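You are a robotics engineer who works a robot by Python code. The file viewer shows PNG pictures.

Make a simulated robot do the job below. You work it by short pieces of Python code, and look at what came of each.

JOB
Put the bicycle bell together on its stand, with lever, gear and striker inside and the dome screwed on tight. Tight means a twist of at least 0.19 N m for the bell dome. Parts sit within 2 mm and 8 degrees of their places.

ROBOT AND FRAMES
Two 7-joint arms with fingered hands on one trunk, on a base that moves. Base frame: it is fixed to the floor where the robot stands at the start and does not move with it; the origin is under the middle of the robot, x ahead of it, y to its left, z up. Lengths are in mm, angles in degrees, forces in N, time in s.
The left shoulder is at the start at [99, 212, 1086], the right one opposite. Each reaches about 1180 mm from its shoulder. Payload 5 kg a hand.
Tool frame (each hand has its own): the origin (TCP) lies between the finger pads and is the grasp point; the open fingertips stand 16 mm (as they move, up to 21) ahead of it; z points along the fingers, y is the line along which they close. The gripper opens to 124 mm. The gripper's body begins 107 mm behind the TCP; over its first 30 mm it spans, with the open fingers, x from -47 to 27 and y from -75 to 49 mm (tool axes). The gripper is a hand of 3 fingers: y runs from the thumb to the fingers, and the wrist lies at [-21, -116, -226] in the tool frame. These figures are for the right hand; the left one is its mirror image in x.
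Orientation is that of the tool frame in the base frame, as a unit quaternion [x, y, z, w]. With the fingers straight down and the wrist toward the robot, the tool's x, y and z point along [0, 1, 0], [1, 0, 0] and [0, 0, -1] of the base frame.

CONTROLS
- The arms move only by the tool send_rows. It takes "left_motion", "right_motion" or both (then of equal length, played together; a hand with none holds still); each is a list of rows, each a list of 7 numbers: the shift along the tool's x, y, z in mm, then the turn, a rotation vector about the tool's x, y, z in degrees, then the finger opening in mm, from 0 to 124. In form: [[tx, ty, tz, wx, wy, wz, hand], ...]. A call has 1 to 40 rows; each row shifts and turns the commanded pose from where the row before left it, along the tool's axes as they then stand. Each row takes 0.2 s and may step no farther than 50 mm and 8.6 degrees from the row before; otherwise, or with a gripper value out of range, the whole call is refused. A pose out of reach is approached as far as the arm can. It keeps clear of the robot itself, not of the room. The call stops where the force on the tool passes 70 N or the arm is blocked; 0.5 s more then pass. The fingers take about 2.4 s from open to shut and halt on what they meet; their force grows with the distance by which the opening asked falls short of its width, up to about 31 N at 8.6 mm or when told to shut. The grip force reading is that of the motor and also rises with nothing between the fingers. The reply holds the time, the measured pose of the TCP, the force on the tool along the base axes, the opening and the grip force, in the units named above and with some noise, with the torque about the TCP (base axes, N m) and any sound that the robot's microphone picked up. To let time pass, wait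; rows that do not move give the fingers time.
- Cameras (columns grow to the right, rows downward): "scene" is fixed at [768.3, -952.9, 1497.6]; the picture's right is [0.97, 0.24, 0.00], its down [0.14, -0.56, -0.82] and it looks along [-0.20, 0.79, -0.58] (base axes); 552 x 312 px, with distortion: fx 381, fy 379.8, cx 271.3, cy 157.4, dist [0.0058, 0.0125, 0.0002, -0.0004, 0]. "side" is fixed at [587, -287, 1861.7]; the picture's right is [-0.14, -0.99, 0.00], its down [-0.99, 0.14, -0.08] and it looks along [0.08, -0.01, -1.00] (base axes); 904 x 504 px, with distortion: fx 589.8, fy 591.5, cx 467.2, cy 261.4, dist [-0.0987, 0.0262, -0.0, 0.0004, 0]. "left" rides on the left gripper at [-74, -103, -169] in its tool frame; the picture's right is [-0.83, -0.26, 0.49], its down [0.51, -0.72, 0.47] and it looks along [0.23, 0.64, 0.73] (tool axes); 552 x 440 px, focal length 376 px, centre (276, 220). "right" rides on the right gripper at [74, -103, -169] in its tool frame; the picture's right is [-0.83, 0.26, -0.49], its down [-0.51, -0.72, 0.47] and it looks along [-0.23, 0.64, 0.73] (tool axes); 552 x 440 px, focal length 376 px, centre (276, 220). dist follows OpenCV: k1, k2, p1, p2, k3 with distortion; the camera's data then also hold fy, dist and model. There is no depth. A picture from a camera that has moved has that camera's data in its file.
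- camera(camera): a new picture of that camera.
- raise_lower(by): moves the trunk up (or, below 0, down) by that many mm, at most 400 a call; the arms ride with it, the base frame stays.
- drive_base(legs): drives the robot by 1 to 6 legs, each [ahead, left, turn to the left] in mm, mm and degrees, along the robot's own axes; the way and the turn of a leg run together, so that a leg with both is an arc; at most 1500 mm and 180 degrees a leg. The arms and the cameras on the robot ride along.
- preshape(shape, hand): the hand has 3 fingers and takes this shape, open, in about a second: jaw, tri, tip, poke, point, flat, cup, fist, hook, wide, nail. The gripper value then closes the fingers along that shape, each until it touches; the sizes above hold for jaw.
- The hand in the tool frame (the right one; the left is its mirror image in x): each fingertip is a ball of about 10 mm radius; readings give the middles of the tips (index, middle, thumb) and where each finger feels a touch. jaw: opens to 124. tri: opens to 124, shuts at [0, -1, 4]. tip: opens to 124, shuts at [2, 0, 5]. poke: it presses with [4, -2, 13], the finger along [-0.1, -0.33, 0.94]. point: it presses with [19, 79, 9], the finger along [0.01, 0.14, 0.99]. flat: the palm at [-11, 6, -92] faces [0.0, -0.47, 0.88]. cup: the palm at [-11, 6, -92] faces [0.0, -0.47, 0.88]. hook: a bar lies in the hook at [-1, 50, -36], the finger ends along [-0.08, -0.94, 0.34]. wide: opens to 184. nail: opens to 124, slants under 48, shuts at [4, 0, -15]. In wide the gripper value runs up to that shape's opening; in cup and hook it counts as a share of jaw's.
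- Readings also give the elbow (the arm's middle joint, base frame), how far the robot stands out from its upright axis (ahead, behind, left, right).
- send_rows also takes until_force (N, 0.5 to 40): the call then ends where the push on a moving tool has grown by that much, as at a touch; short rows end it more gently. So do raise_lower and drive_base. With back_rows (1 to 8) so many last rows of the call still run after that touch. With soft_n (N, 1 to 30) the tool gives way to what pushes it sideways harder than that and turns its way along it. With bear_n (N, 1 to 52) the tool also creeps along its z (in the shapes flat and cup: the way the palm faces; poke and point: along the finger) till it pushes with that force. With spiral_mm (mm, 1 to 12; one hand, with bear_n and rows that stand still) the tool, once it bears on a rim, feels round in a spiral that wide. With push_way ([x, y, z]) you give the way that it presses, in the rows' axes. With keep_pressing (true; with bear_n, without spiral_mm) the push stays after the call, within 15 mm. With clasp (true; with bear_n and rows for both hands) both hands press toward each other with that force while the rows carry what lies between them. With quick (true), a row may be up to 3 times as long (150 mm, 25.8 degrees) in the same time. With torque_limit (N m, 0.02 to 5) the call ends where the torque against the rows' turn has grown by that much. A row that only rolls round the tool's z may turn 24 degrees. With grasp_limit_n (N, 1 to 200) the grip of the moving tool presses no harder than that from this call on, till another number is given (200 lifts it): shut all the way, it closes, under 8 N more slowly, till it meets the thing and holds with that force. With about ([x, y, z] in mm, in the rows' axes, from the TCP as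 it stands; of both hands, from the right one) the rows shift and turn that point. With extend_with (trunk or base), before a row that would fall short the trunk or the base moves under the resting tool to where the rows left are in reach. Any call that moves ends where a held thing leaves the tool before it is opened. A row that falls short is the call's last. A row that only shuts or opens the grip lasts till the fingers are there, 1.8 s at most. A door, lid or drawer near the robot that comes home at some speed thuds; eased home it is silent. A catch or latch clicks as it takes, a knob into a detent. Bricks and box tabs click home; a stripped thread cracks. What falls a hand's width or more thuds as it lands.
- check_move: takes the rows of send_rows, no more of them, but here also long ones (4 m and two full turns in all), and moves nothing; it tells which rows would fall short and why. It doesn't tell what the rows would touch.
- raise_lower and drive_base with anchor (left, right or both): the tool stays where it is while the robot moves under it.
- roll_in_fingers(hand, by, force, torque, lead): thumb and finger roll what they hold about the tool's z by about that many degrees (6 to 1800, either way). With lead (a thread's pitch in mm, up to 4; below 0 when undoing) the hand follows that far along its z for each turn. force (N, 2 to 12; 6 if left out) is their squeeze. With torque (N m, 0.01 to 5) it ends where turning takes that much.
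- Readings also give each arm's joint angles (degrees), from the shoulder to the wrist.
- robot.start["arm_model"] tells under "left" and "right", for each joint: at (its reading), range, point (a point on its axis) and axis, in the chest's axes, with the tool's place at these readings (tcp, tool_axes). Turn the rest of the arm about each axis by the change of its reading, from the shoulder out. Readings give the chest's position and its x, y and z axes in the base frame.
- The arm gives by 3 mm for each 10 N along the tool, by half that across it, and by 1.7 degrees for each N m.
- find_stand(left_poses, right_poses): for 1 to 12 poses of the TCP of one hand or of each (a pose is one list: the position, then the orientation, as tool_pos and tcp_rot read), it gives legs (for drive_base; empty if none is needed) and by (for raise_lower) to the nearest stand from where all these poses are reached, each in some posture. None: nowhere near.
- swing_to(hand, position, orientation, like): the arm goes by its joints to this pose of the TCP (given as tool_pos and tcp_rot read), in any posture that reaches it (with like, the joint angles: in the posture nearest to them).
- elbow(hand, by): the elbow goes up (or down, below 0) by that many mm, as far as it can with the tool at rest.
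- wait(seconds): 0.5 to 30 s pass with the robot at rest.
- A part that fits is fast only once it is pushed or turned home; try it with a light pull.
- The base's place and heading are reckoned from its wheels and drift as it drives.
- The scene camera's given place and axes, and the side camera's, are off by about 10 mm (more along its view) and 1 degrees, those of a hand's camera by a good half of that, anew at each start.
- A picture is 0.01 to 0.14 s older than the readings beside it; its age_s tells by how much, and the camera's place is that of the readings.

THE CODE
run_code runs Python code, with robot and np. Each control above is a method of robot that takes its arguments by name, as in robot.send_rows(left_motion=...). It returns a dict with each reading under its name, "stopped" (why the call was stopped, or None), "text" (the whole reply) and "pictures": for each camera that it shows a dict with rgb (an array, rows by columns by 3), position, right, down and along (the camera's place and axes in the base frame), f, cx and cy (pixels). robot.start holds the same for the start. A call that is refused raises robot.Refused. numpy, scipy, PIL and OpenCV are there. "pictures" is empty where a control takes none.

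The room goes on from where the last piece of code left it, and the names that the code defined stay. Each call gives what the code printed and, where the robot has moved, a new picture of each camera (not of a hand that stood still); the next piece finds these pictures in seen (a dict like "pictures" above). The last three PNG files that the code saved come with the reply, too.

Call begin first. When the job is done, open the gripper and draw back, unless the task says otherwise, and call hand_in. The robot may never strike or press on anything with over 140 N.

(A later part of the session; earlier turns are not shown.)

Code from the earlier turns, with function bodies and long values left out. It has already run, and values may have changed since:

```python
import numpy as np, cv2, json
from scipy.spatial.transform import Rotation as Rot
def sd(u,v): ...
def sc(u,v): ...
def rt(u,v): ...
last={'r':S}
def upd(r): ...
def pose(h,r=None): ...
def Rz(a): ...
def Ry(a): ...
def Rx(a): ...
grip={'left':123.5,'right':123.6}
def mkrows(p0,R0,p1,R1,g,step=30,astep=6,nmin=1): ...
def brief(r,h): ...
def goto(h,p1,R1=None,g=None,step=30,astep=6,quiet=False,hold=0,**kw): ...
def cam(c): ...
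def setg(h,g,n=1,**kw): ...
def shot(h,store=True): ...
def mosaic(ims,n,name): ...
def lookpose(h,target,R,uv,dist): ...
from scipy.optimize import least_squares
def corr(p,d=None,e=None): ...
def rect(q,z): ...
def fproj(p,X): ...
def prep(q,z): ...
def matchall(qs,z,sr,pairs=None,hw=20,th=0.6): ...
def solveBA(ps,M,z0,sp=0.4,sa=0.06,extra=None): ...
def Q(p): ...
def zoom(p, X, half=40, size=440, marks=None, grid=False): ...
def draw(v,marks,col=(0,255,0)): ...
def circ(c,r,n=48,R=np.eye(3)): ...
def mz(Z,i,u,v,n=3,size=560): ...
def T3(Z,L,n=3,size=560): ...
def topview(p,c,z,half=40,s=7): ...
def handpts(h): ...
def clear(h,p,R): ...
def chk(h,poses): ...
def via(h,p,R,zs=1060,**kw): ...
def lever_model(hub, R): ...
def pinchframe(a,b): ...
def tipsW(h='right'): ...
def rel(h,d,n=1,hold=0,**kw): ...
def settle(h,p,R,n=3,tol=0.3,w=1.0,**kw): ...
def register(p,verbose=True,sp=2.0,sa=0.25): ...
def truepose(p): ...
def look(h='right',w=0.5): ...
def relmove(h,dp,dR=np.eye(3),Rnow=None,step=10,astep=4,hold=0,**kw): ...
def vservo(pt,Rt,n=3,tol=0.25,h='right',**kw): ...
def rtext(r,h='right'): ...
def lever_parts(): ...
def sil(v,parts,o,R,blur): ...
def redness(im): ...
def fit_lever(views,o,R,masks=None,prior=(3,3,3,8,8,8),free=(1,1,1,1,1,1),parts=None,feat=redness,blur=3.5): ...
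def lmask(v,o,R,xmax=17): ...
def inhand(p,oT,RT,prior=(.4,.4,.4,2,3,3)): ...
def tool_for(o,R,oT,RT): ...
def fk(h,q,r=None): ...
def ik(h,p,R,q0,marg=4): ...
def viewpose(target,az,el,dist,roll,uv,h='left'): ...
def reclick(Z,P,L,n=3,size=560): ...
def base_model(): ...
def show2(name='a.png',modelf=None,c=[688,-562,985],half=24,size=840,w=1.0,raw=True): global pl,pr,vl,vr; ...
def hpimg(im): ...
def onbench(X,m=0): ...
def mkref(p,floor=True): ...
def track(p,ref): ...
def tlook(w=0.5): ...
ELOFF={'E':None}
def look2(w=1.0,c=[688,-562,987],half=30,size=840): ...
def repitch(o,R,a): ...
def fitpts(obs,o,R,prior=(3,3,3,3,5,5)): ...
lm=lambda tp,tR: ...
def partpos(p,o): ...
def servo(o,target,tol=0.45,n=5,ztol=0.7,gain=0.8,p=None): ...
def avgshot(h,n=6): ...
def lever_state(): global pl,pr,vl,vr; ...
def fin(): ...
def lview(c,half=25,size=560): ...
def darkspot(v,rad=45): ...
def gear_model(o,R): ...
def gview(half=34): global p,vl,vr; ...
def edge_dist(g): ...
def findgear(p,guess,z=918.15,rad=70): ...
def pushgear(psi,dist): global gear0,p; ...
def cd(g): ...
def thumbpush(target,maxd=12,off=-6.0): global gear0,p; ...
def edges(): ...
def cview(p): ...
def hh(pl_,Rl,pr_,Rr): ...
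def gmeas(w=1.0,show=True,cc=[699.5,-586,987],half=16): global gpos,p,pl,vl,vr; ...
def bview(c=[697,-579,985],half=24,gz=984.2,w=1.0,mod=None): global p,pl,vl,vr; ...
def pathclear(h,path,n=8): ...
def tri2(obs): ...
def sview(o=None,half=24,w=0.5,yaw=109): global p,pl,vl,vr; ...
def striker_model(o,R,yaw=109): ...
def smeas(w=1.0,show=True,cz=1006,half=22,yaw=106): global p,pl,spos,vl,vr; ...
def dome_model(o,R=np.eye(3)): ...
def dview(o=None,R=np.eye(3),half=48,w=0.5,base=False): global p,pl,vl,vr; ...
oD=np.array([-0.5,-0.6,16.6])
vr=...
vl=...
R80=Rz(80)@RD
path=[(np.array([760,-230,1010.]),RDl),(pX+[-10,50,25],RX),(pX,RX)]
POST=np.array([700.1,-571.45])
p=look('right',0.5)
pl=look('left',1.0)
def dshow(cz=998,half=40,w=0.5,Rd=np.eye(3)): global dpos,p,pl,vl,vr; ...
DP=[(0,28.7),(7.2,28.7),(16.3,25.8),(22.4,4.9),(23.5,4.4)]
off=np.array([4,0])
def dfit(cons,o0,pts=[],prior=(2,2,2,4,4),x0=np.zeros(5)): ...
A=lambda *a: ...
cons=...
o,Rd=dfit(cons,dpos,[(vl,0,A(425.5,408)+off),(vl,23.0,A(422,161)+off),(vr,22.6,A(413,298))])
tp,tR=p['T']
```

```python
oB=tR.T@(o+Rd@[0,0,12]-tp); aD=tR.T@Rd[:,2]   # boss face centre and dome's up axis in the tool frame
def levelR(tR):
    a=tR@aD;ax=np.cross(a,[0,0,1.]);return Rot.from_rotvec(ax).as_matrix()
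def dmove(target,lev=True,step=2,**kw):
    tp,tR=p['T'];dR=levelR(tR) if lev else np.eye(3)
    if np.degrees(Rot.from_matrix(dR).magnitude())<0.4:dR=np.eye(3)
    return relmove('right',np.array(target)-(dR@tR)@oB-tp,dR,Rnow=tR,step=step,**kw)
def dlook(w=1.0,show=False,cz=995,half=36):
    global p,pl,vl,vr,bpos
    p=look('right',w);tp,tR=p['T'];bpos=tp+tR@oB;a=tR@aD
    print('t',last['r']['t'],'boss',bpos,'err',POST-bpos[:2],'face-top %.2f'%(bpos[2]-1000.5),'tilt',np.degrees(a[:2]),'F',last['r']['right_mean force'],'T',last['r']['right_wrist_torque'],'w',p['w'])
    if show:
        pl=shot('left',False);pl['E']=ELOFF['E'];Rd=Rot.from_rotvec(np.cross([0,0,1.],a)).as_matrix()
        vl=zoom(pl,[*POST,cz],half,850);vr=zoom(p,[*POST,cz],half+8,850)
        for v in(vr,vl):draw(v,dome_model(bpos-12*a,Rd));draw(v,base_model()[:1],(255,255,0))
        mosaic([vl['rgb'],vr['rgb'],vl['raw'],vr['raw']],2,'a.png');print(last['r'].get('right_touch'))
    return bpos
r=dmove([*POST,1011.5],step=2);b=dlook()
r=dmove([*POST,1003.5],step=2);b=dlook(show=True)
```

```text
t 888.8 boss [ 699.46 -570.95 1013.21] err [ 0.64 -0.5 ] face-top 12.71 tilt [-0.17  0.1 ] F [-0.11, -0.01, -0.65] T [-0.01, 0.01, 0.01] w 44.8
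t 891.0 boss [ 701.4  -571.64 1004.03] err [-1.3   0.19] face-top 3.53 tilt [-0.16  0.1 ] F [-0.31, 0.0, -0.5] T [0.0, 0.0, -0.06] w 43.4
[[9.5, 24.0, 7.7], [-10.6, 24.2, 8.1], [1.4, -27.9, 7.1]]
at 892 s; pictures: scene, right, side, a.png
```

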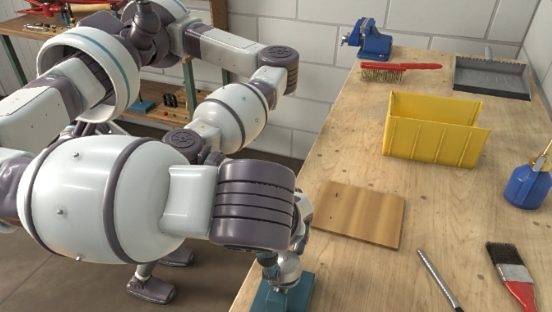

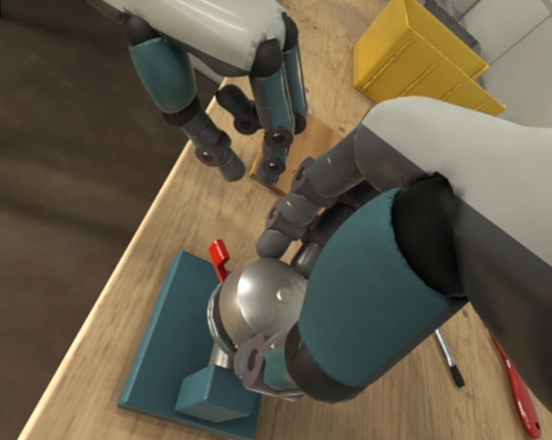

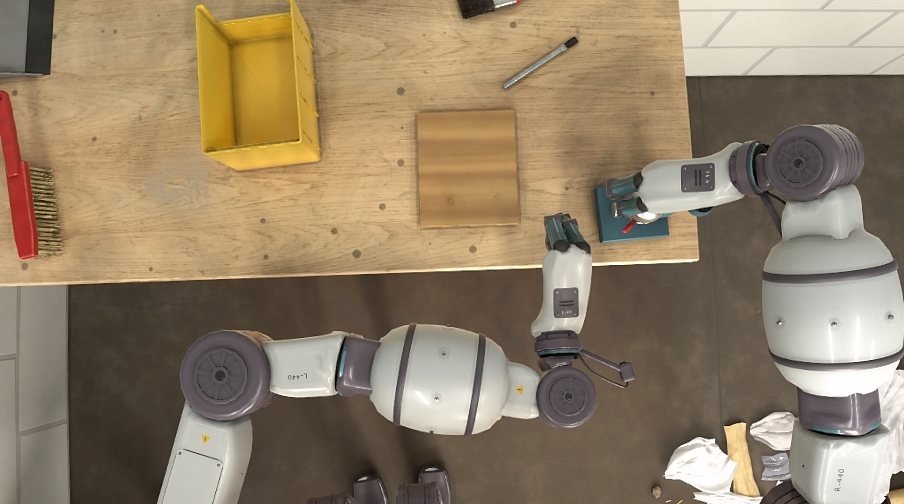

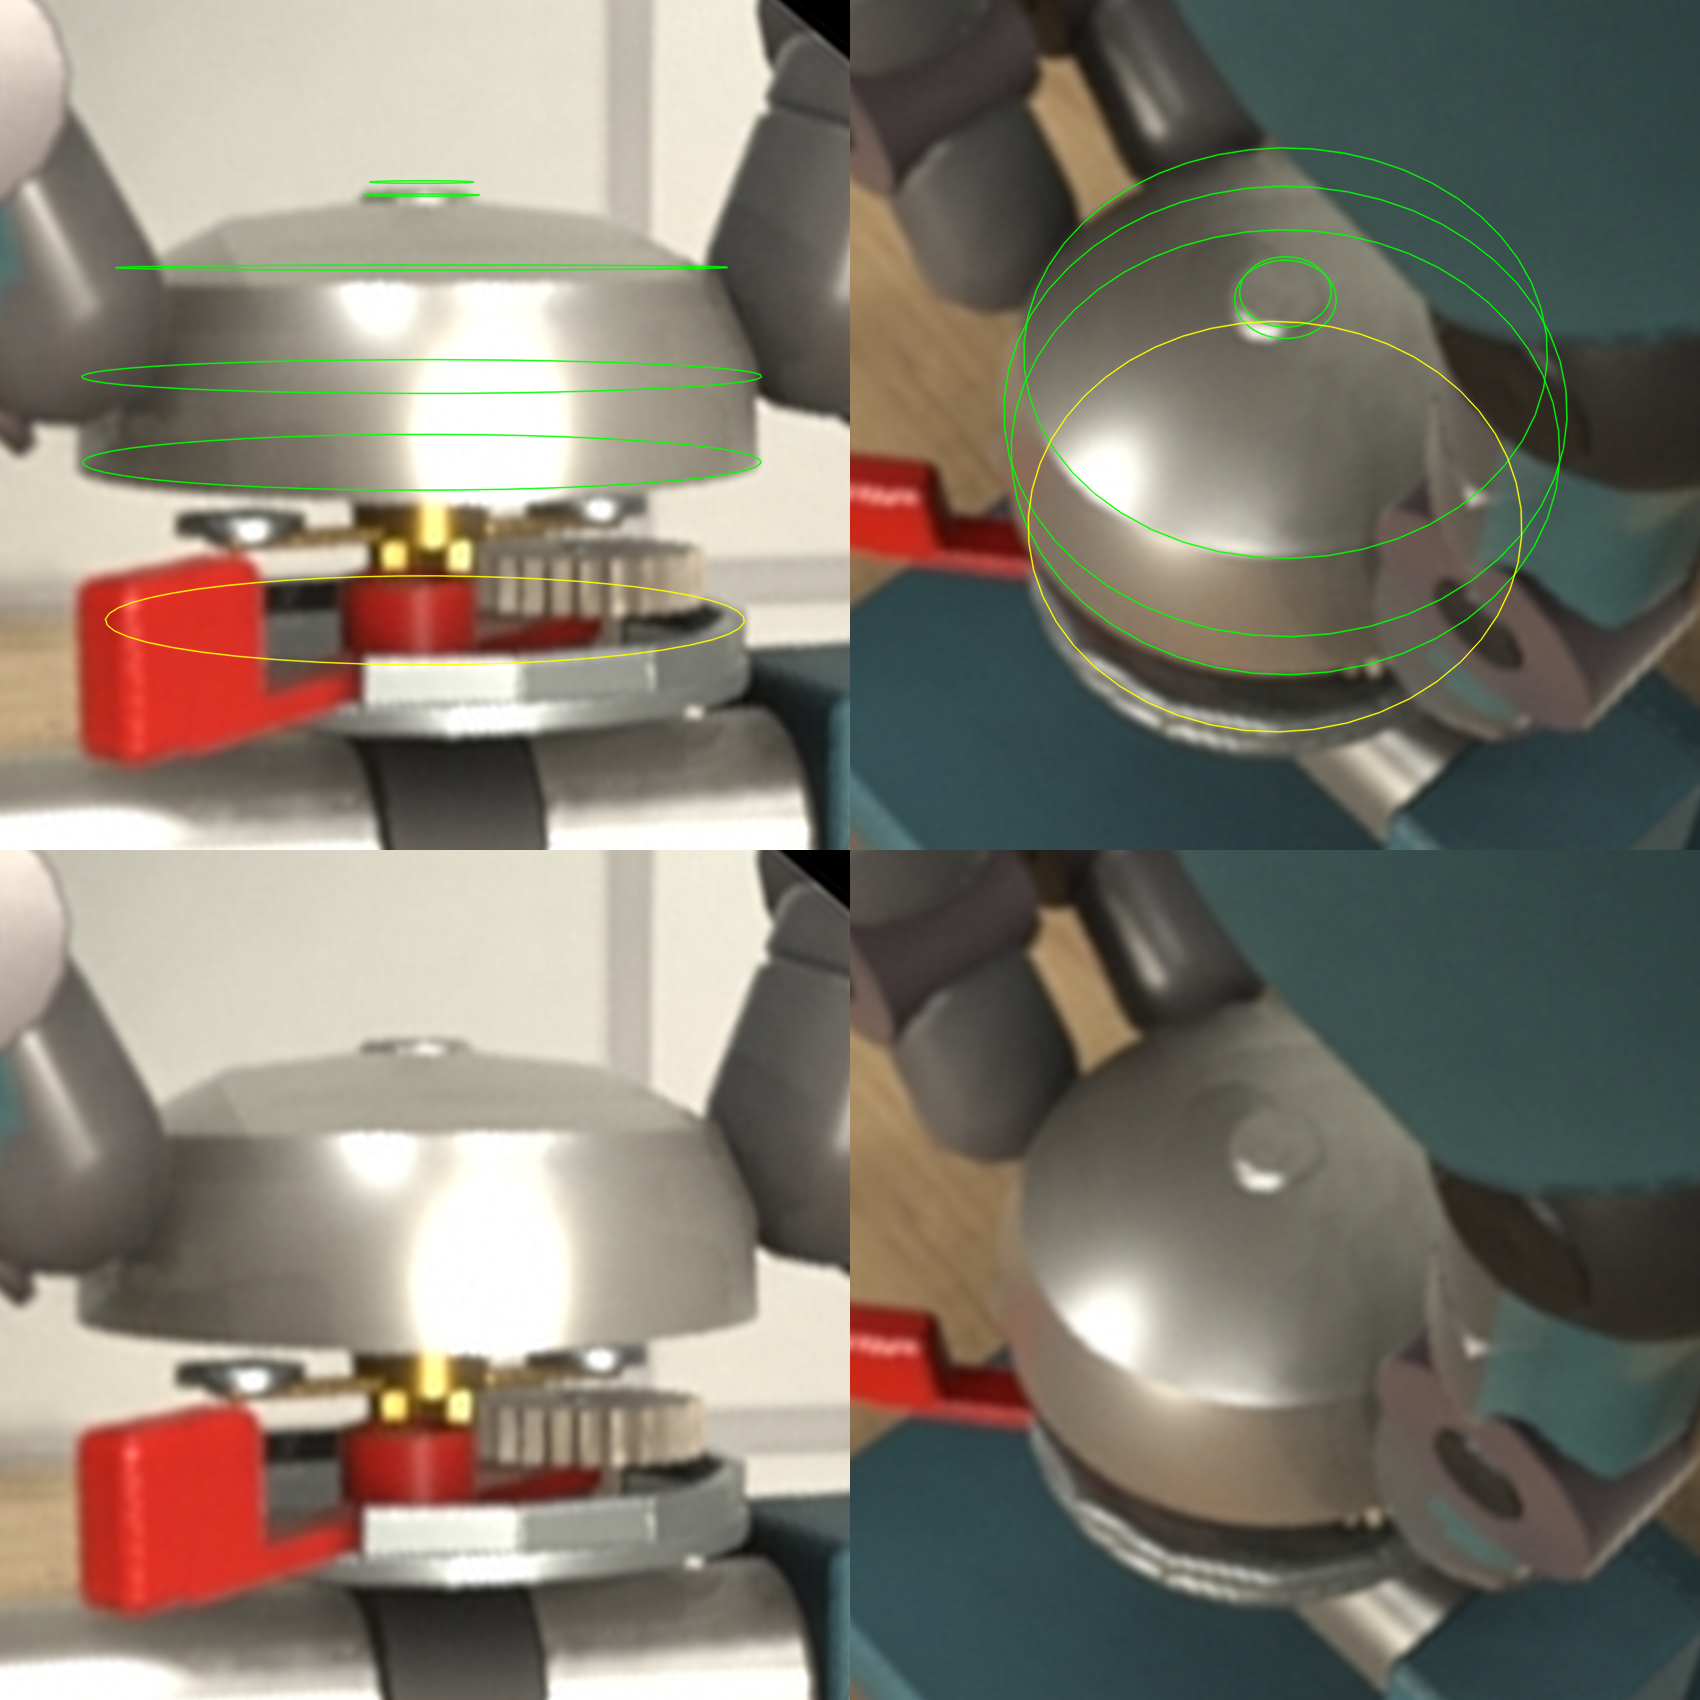

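```python
oB=oB+p['T'][1].T@np.array([-0.53,0.19,-0.7]);b=p['T'][0]+p['T'][1]@oB
T1=np.array([*POST,1001.2])
for i in range(4):
    d=T1-b
    if np.linalg.norm(d[:2])<0.45 and d[2]>-0.7: break
    m=d*(0.75 if np.linalg.norm(d)<1.6 else 0.9)
    if d[2]>-0.3:m[2]=0
    r=relmove('right',m,Rnow=p['T'][1],step=1)
    if r['stopped']:print(r['stopped']);break
    b=dlook()
b=dlook(0.5,True)
```

```text
t 893.3 boss [ 699.79 -570.94 1001.44] err [ 0.31 -0.51] face-top 0.94 tilt [-0.16  0.08] F [0.06, -0.24, -0.63] T [-0.01, -0.04, 0.0] w 43.4
t 894.5 boss [ 699.78 -570.87 1001.46] err [ 0.32 -0.58] face-top 0.96 tilt [-0.16  0.08] F [-0.26, -0.1, -0.47] T [0.01, 0.0, -0.03] w 43.4
t 895.9 boss [ 700.02 -571.93 1001.25] err [0.08 0.48] face-top 0.75 tilt [-0.16  0.08] F [-0.02, 0.32, -0.41] T [0.02, 0.01, 0.02] w 43.4
t 897.4 boss [ 701.   -571.61 1001.12] err [-0.9   0.16] face-top 0.62 tilt [-0.16  0.08] F [-0.59, 0.08, -0.59] T [-0.01, 0.01, 0.0] w 43.4
t 897.9 boss [ 700.98 -571.64 1001.14] err [-0.88  0.19] face-top 0.64 tilt [-0.16  0.08] F [0.48, -0.04, -0.61] T [-0.02, -0.03, 0.01] w 43.4
[[10.2, 24.0, 7.4], [-9.8, 25.1, 8.1], [0.9, -28.2, 7.2]]
at 898 s; pictures: scene, side, a.png
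```

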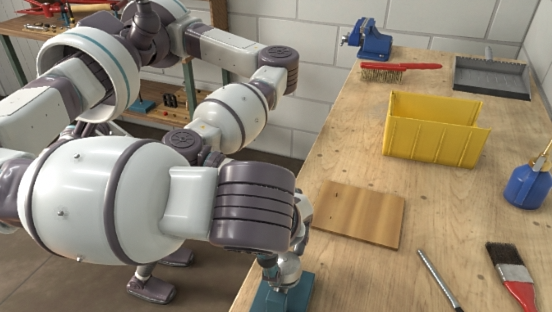

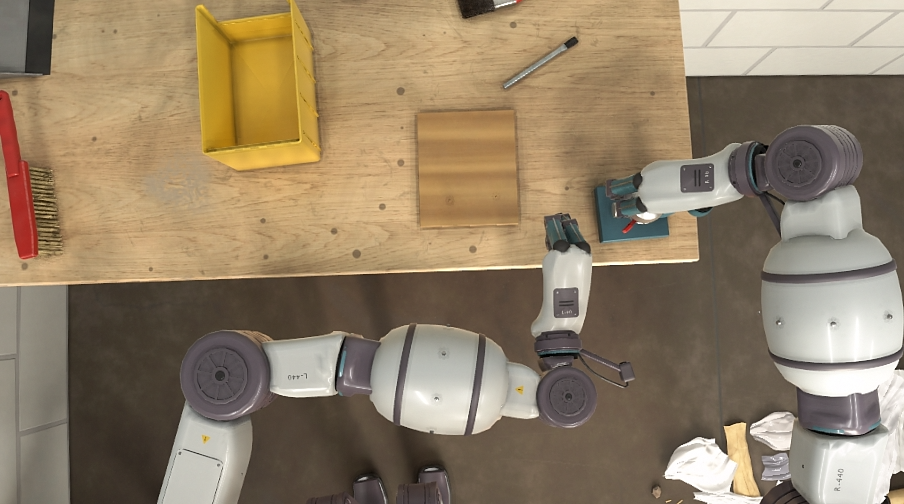

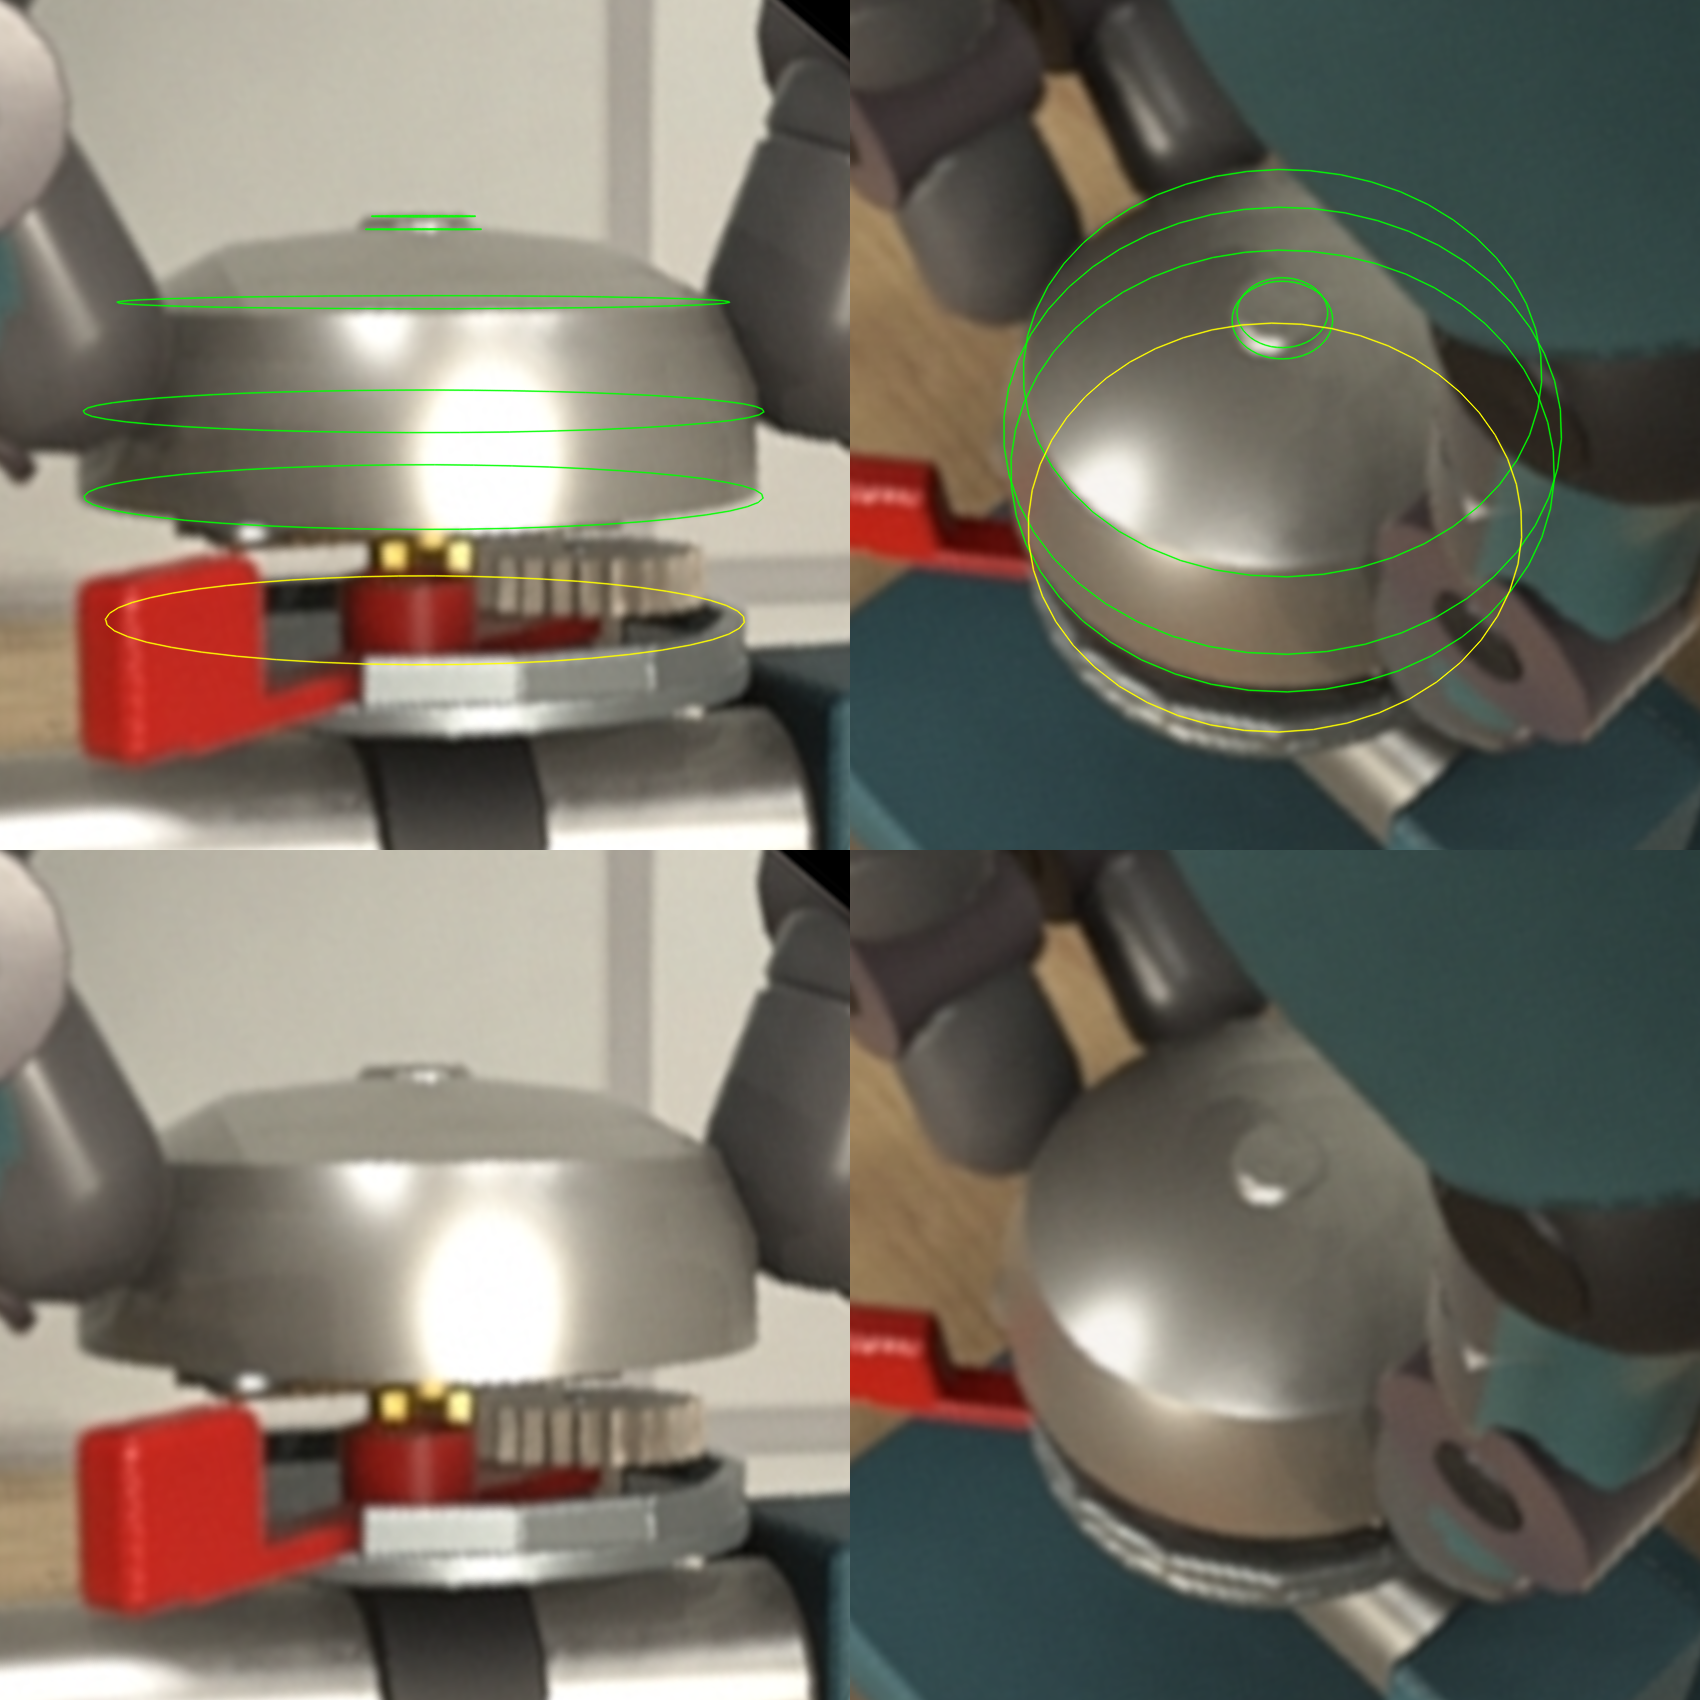

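```python
for i in range(6):
    e=np.array([*((POST-b[:2])*0.65),-0.9])
    r=relmove('right',e,Rnow=p['T'][1],step=0.6)
    b=dlook(); F=last['r']['right_mean force']
    if r['stopped'] or F[2]>0.9: print(r['stopped'],r['text'][-200:] if r['stopped'] else '');break
b=dlook(0.5,True)
```

```text
t 900.1 boss [ 699.86 -570.87 1000.55] err [ 0.24 -0.58] face-top 0.05 tilt [-0.17  0.08] F [0.15, -0.5, -0.59] T [0.02, 0.02, -0.02] w 43.4
t 902.0 boss [ 700.18 -571.5   999.29] err [-0.08  0.05] face-top -1.21 tilt [-0.16  0.08] F [-0.28, 1.0, -0.2] T [0.0, 0.02, 0.0] w 43.0
t 903.8 boss [ 699.79 -571.26  998.88] err [ 0.31 -0.19] face-top -1.62 tilt [-0.18  0.11] F [1.35, -0.2, 2.99] T [-0.01, 0.02, 0.01] w 43.1
None 
t 904.3 boss [ 699.74 -571.2   998.9 ] err [ 0.36 -0.25] face-top -1.60 tilt [-0.18  0.11] F [1.47, 0.09, 2.42] T [-0.04, 0.04, -0.03] w 43.1
[[9.6, 22.6, 8.2], [-9.0, 24.3, 6.8], [0.8, -27.0, 7.4]]
at 905 s; pictures: scene, side, a.png
```

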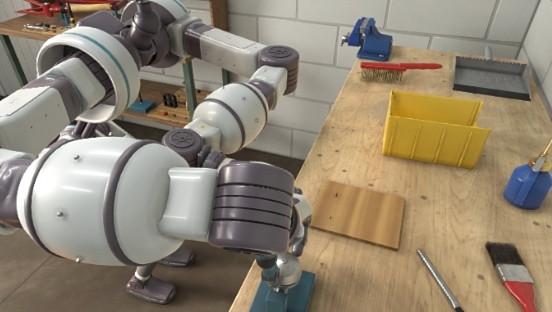

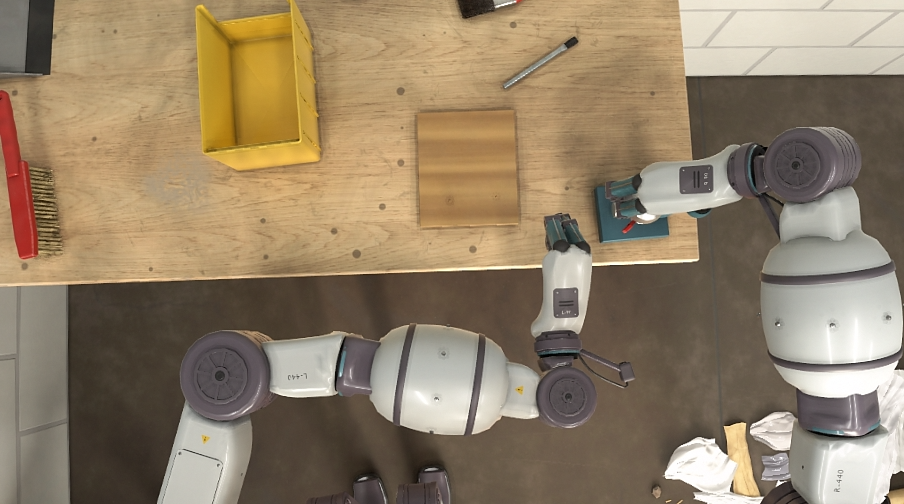

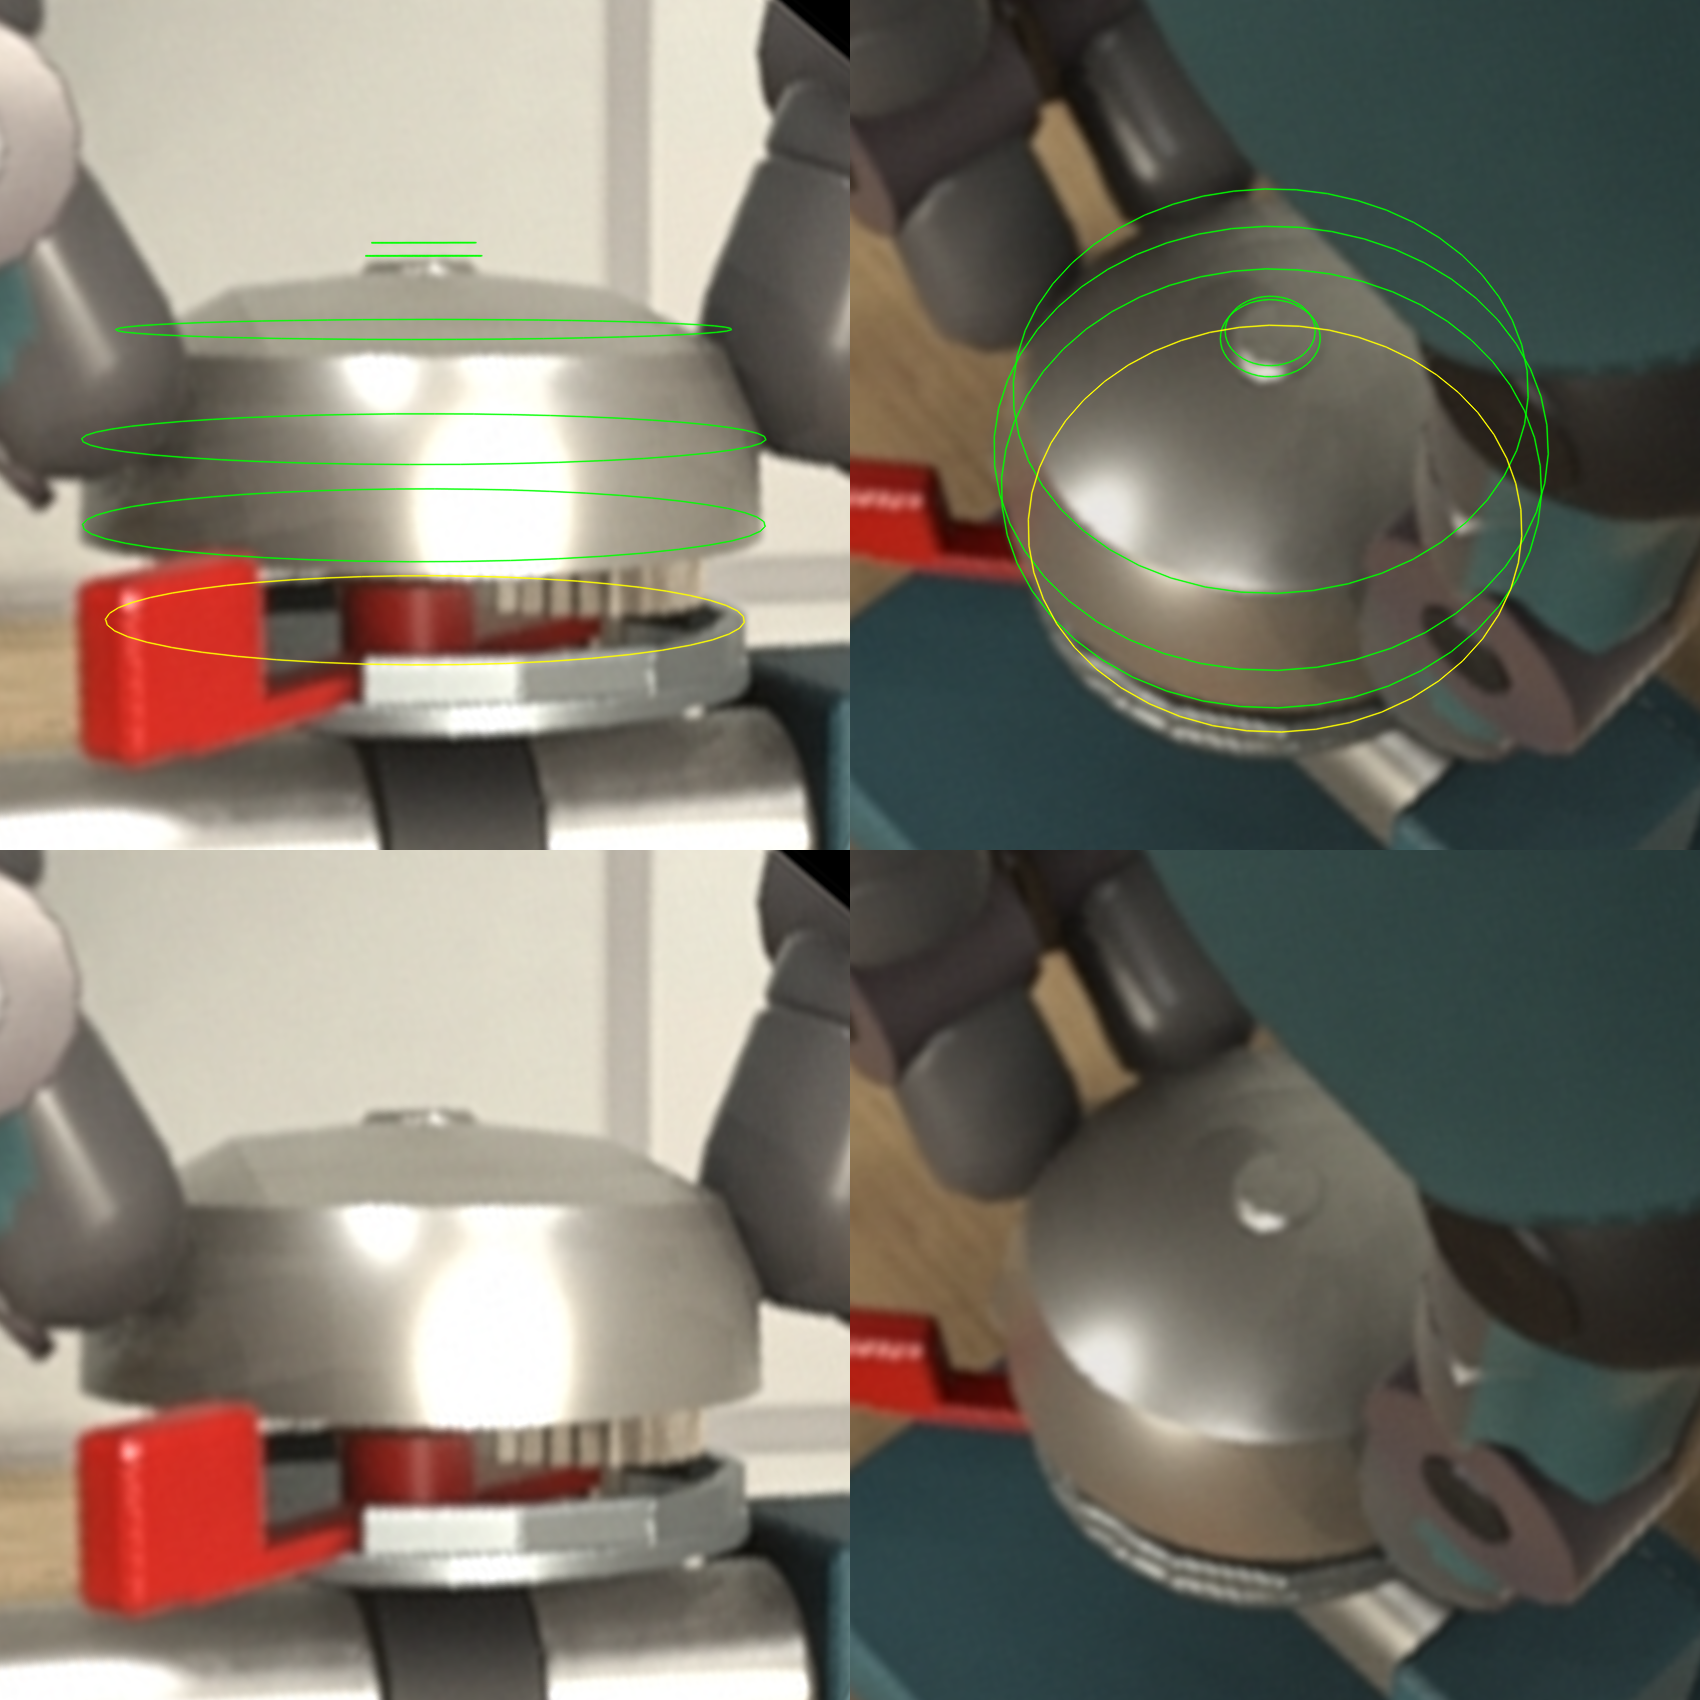

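```python
def domez(pl=None):
    if pl is None: pl=shot('left',False)
    pl['E']=ELOFF['E'];v=zoom(pl,[*POST,995],36,850);g=cv2.GaussianBlur(v['raw'].astype(np.float32).sum(2),(0,0),2)
    out=[]
    for x0,x1 in((290,350),(490,550)):
        pr_=g[200:360,x0:x1].mean(1);d=-np.gradient(pr_);i=d.argmax();w=np.clip(d[max(i-12,0):i+13]-0.3*d[i],0,None);out.append(200+max(i-12,0)+(w*np.arange(len(w))).sum()/w.sum())
    # fixed reference: underside edge of the base
    pr_=g[690:790,400:520].mean(1);d=-np.gradient(pr_);i=d.argmax();w=np.clip(d[max(i-10,0):i+11]-0.3*d[i],0,None);ref=690+max(i-10,0)+(w*np.arange(len(w))).sum()/w.sum()
    return np.array(out).round(1),round(ref,1),round((ref-np.mean(out))/11.8,2),v
z0=domez(pl);print(z0[:3])
def turn(deg,rate=4,tl=0.12,bear=2,hold=0,**kw):
    tp,tR=p['T'];ax=tR.T@np.array([0,0,-1.]);ab=tR.T@(np.array([*POST,tp[2]-5])-tp)
    n=int(np.ceil(abs(deg)/rate));rows=[[0,0,0,*map(float,ax*deg/n),float(grip['right'])]]*n+[[0,0,0,0,0,0,float(grip['right'])]]*hold
    if tl:kw['torque_limit']=tl
    if bear:kw['bear_n']=bear
    r=upd(robot.send_rows(right_motion=rows,about=[float(a) for a in ab],**kw));return r
r=turn(45,3);print(rtext(r))
b=dlook(0.5,True);print(domez(pl)[:3])
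```

```text
(array([278. , 277.8]), np.float64(734.3), np.float64(38.68))
t: 908.2
right_tool_pos: [699.7, -570.3, 1007.2]
right_tcp_rot: [0.459, 0.888, -0.001, 0.022]
right_wrist_force: [1.0, 1.6, 1.5]
right_wrist_torque: [0.02, 0.02, 0.04]
right_grip_width: 43.6
right_grip_force: 5.0
right_shape: tri
right_fingertips: [[13.3, 30.1, 5.2], [-12.4, 31.5, 4.4], [0.4, -35.1, 3.7]]
right_touch: [[9.2, 23.5, 7.6], [-8.8, 24.2, 7.4], [1.5, -26.5, 6.8]]
right_joint angles: [-12.8, 97.1, 61.2, 92.7, 110.7, -66.9, -28.5]
right_elbow: [179.0, -683.1, 1138.0]
right joints allow a turn about the tool's z of: [210.0, -140.0]
None
t 908.7 boss [ 699.41 -571.1   999.83] err [ 0.69 -0.35] face-top -0.67 tilt [-0.04  0.04] F [0.93, 1.99, 1.9] T [0.01, 0.0, 0.02] w 43.6
[[10.2, 23.4, 7.3], [-8.8, 24.1, 6.8], [0.7, -26.9, 7.2]]
(array([278.5, 279.4]), np.float64(734.4), np.float64(38.6))
at 909 s; pictures: scene, right, side, a.png
```

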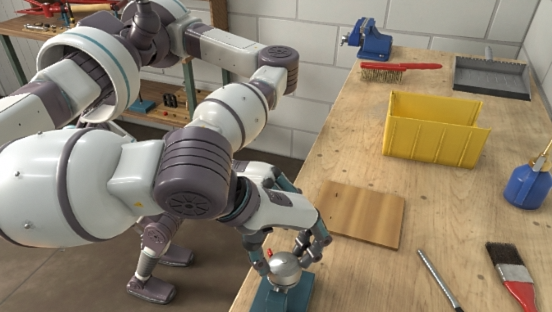

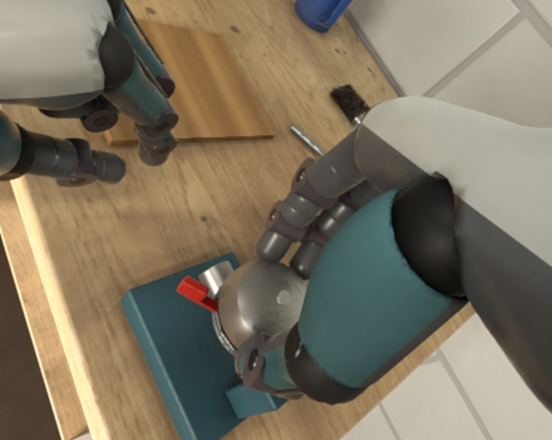

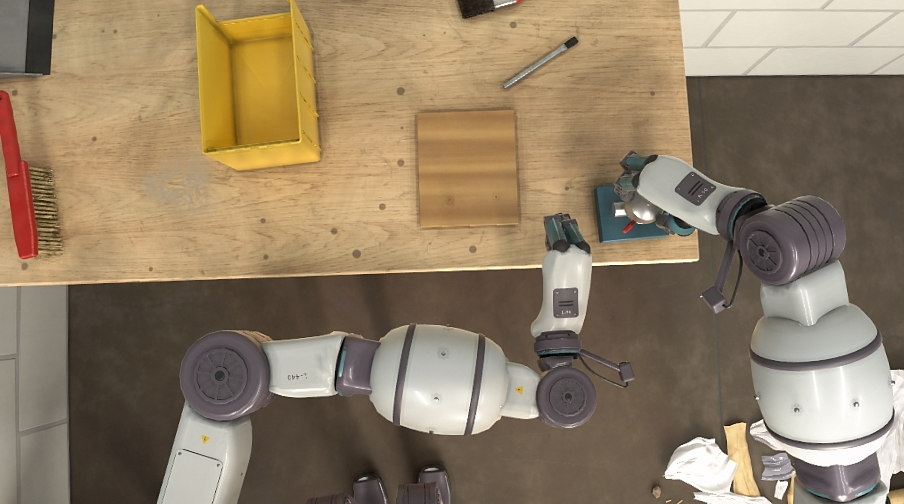

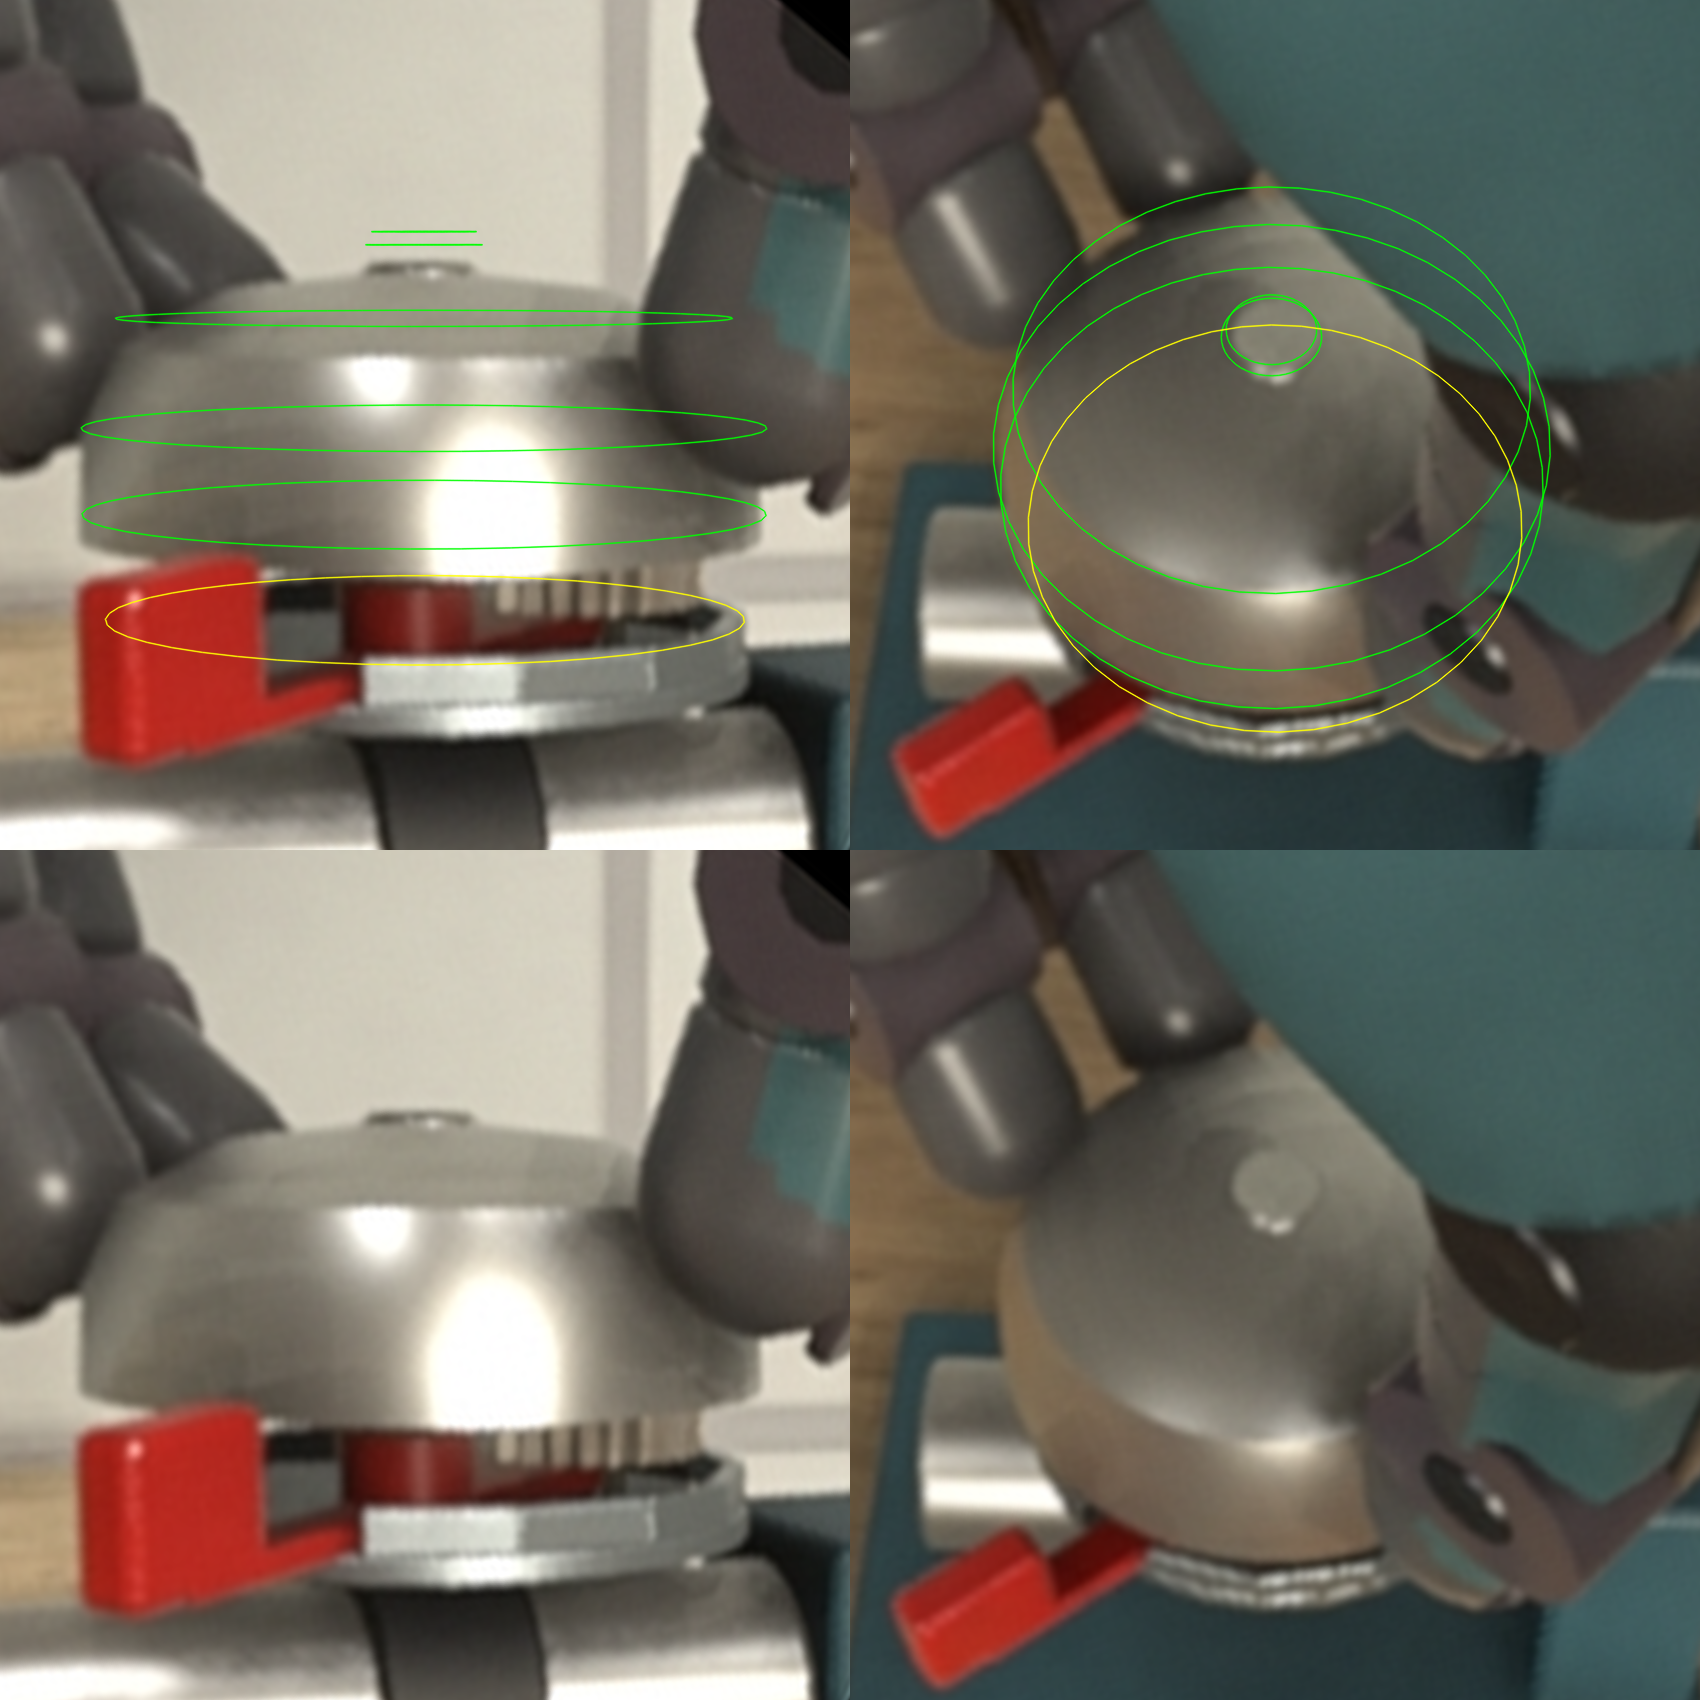

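```python
r=turn(48,4);print(r['stopped'],r['right_wrist_force'],r['right_wrist_torque'])
b=dlook(0.5,False);print(domez()[:3])
r=setg('right',66,5);print(r['stopped'])
b=dlook(0.5,True);print(domez(pl)[:3])
```

```text
None [2.9, 0.8, 0.6] [0.04, -0.01, 0.06]
t 912.6 boss [ 699.77 -570.68 1000.07] err [ 0.33 -0.77] face-top -0.43 tilt [-0.18 -0.23] F [1.14, 0.64, 1.12] T [0.02, -0.04, 0.01] w 43.1
(array([347.2, 294.1]), np.float64(734.0), np.float64(35.03))
None
t 915.8 boss [ 699.35 -570.78  999.95] err [ 0.75 -0.67] face-top -0.55 tilt [-0.16 -0.22] F [-0.11, -0.24, 0.18] T [-0.01, 0.04, 0.0] w 65.8
None
(array([261.6, 339. ]), np.float64(734.3), np.float64(36.78))
at 916 s; pictures: scene, right, side, a.png
```

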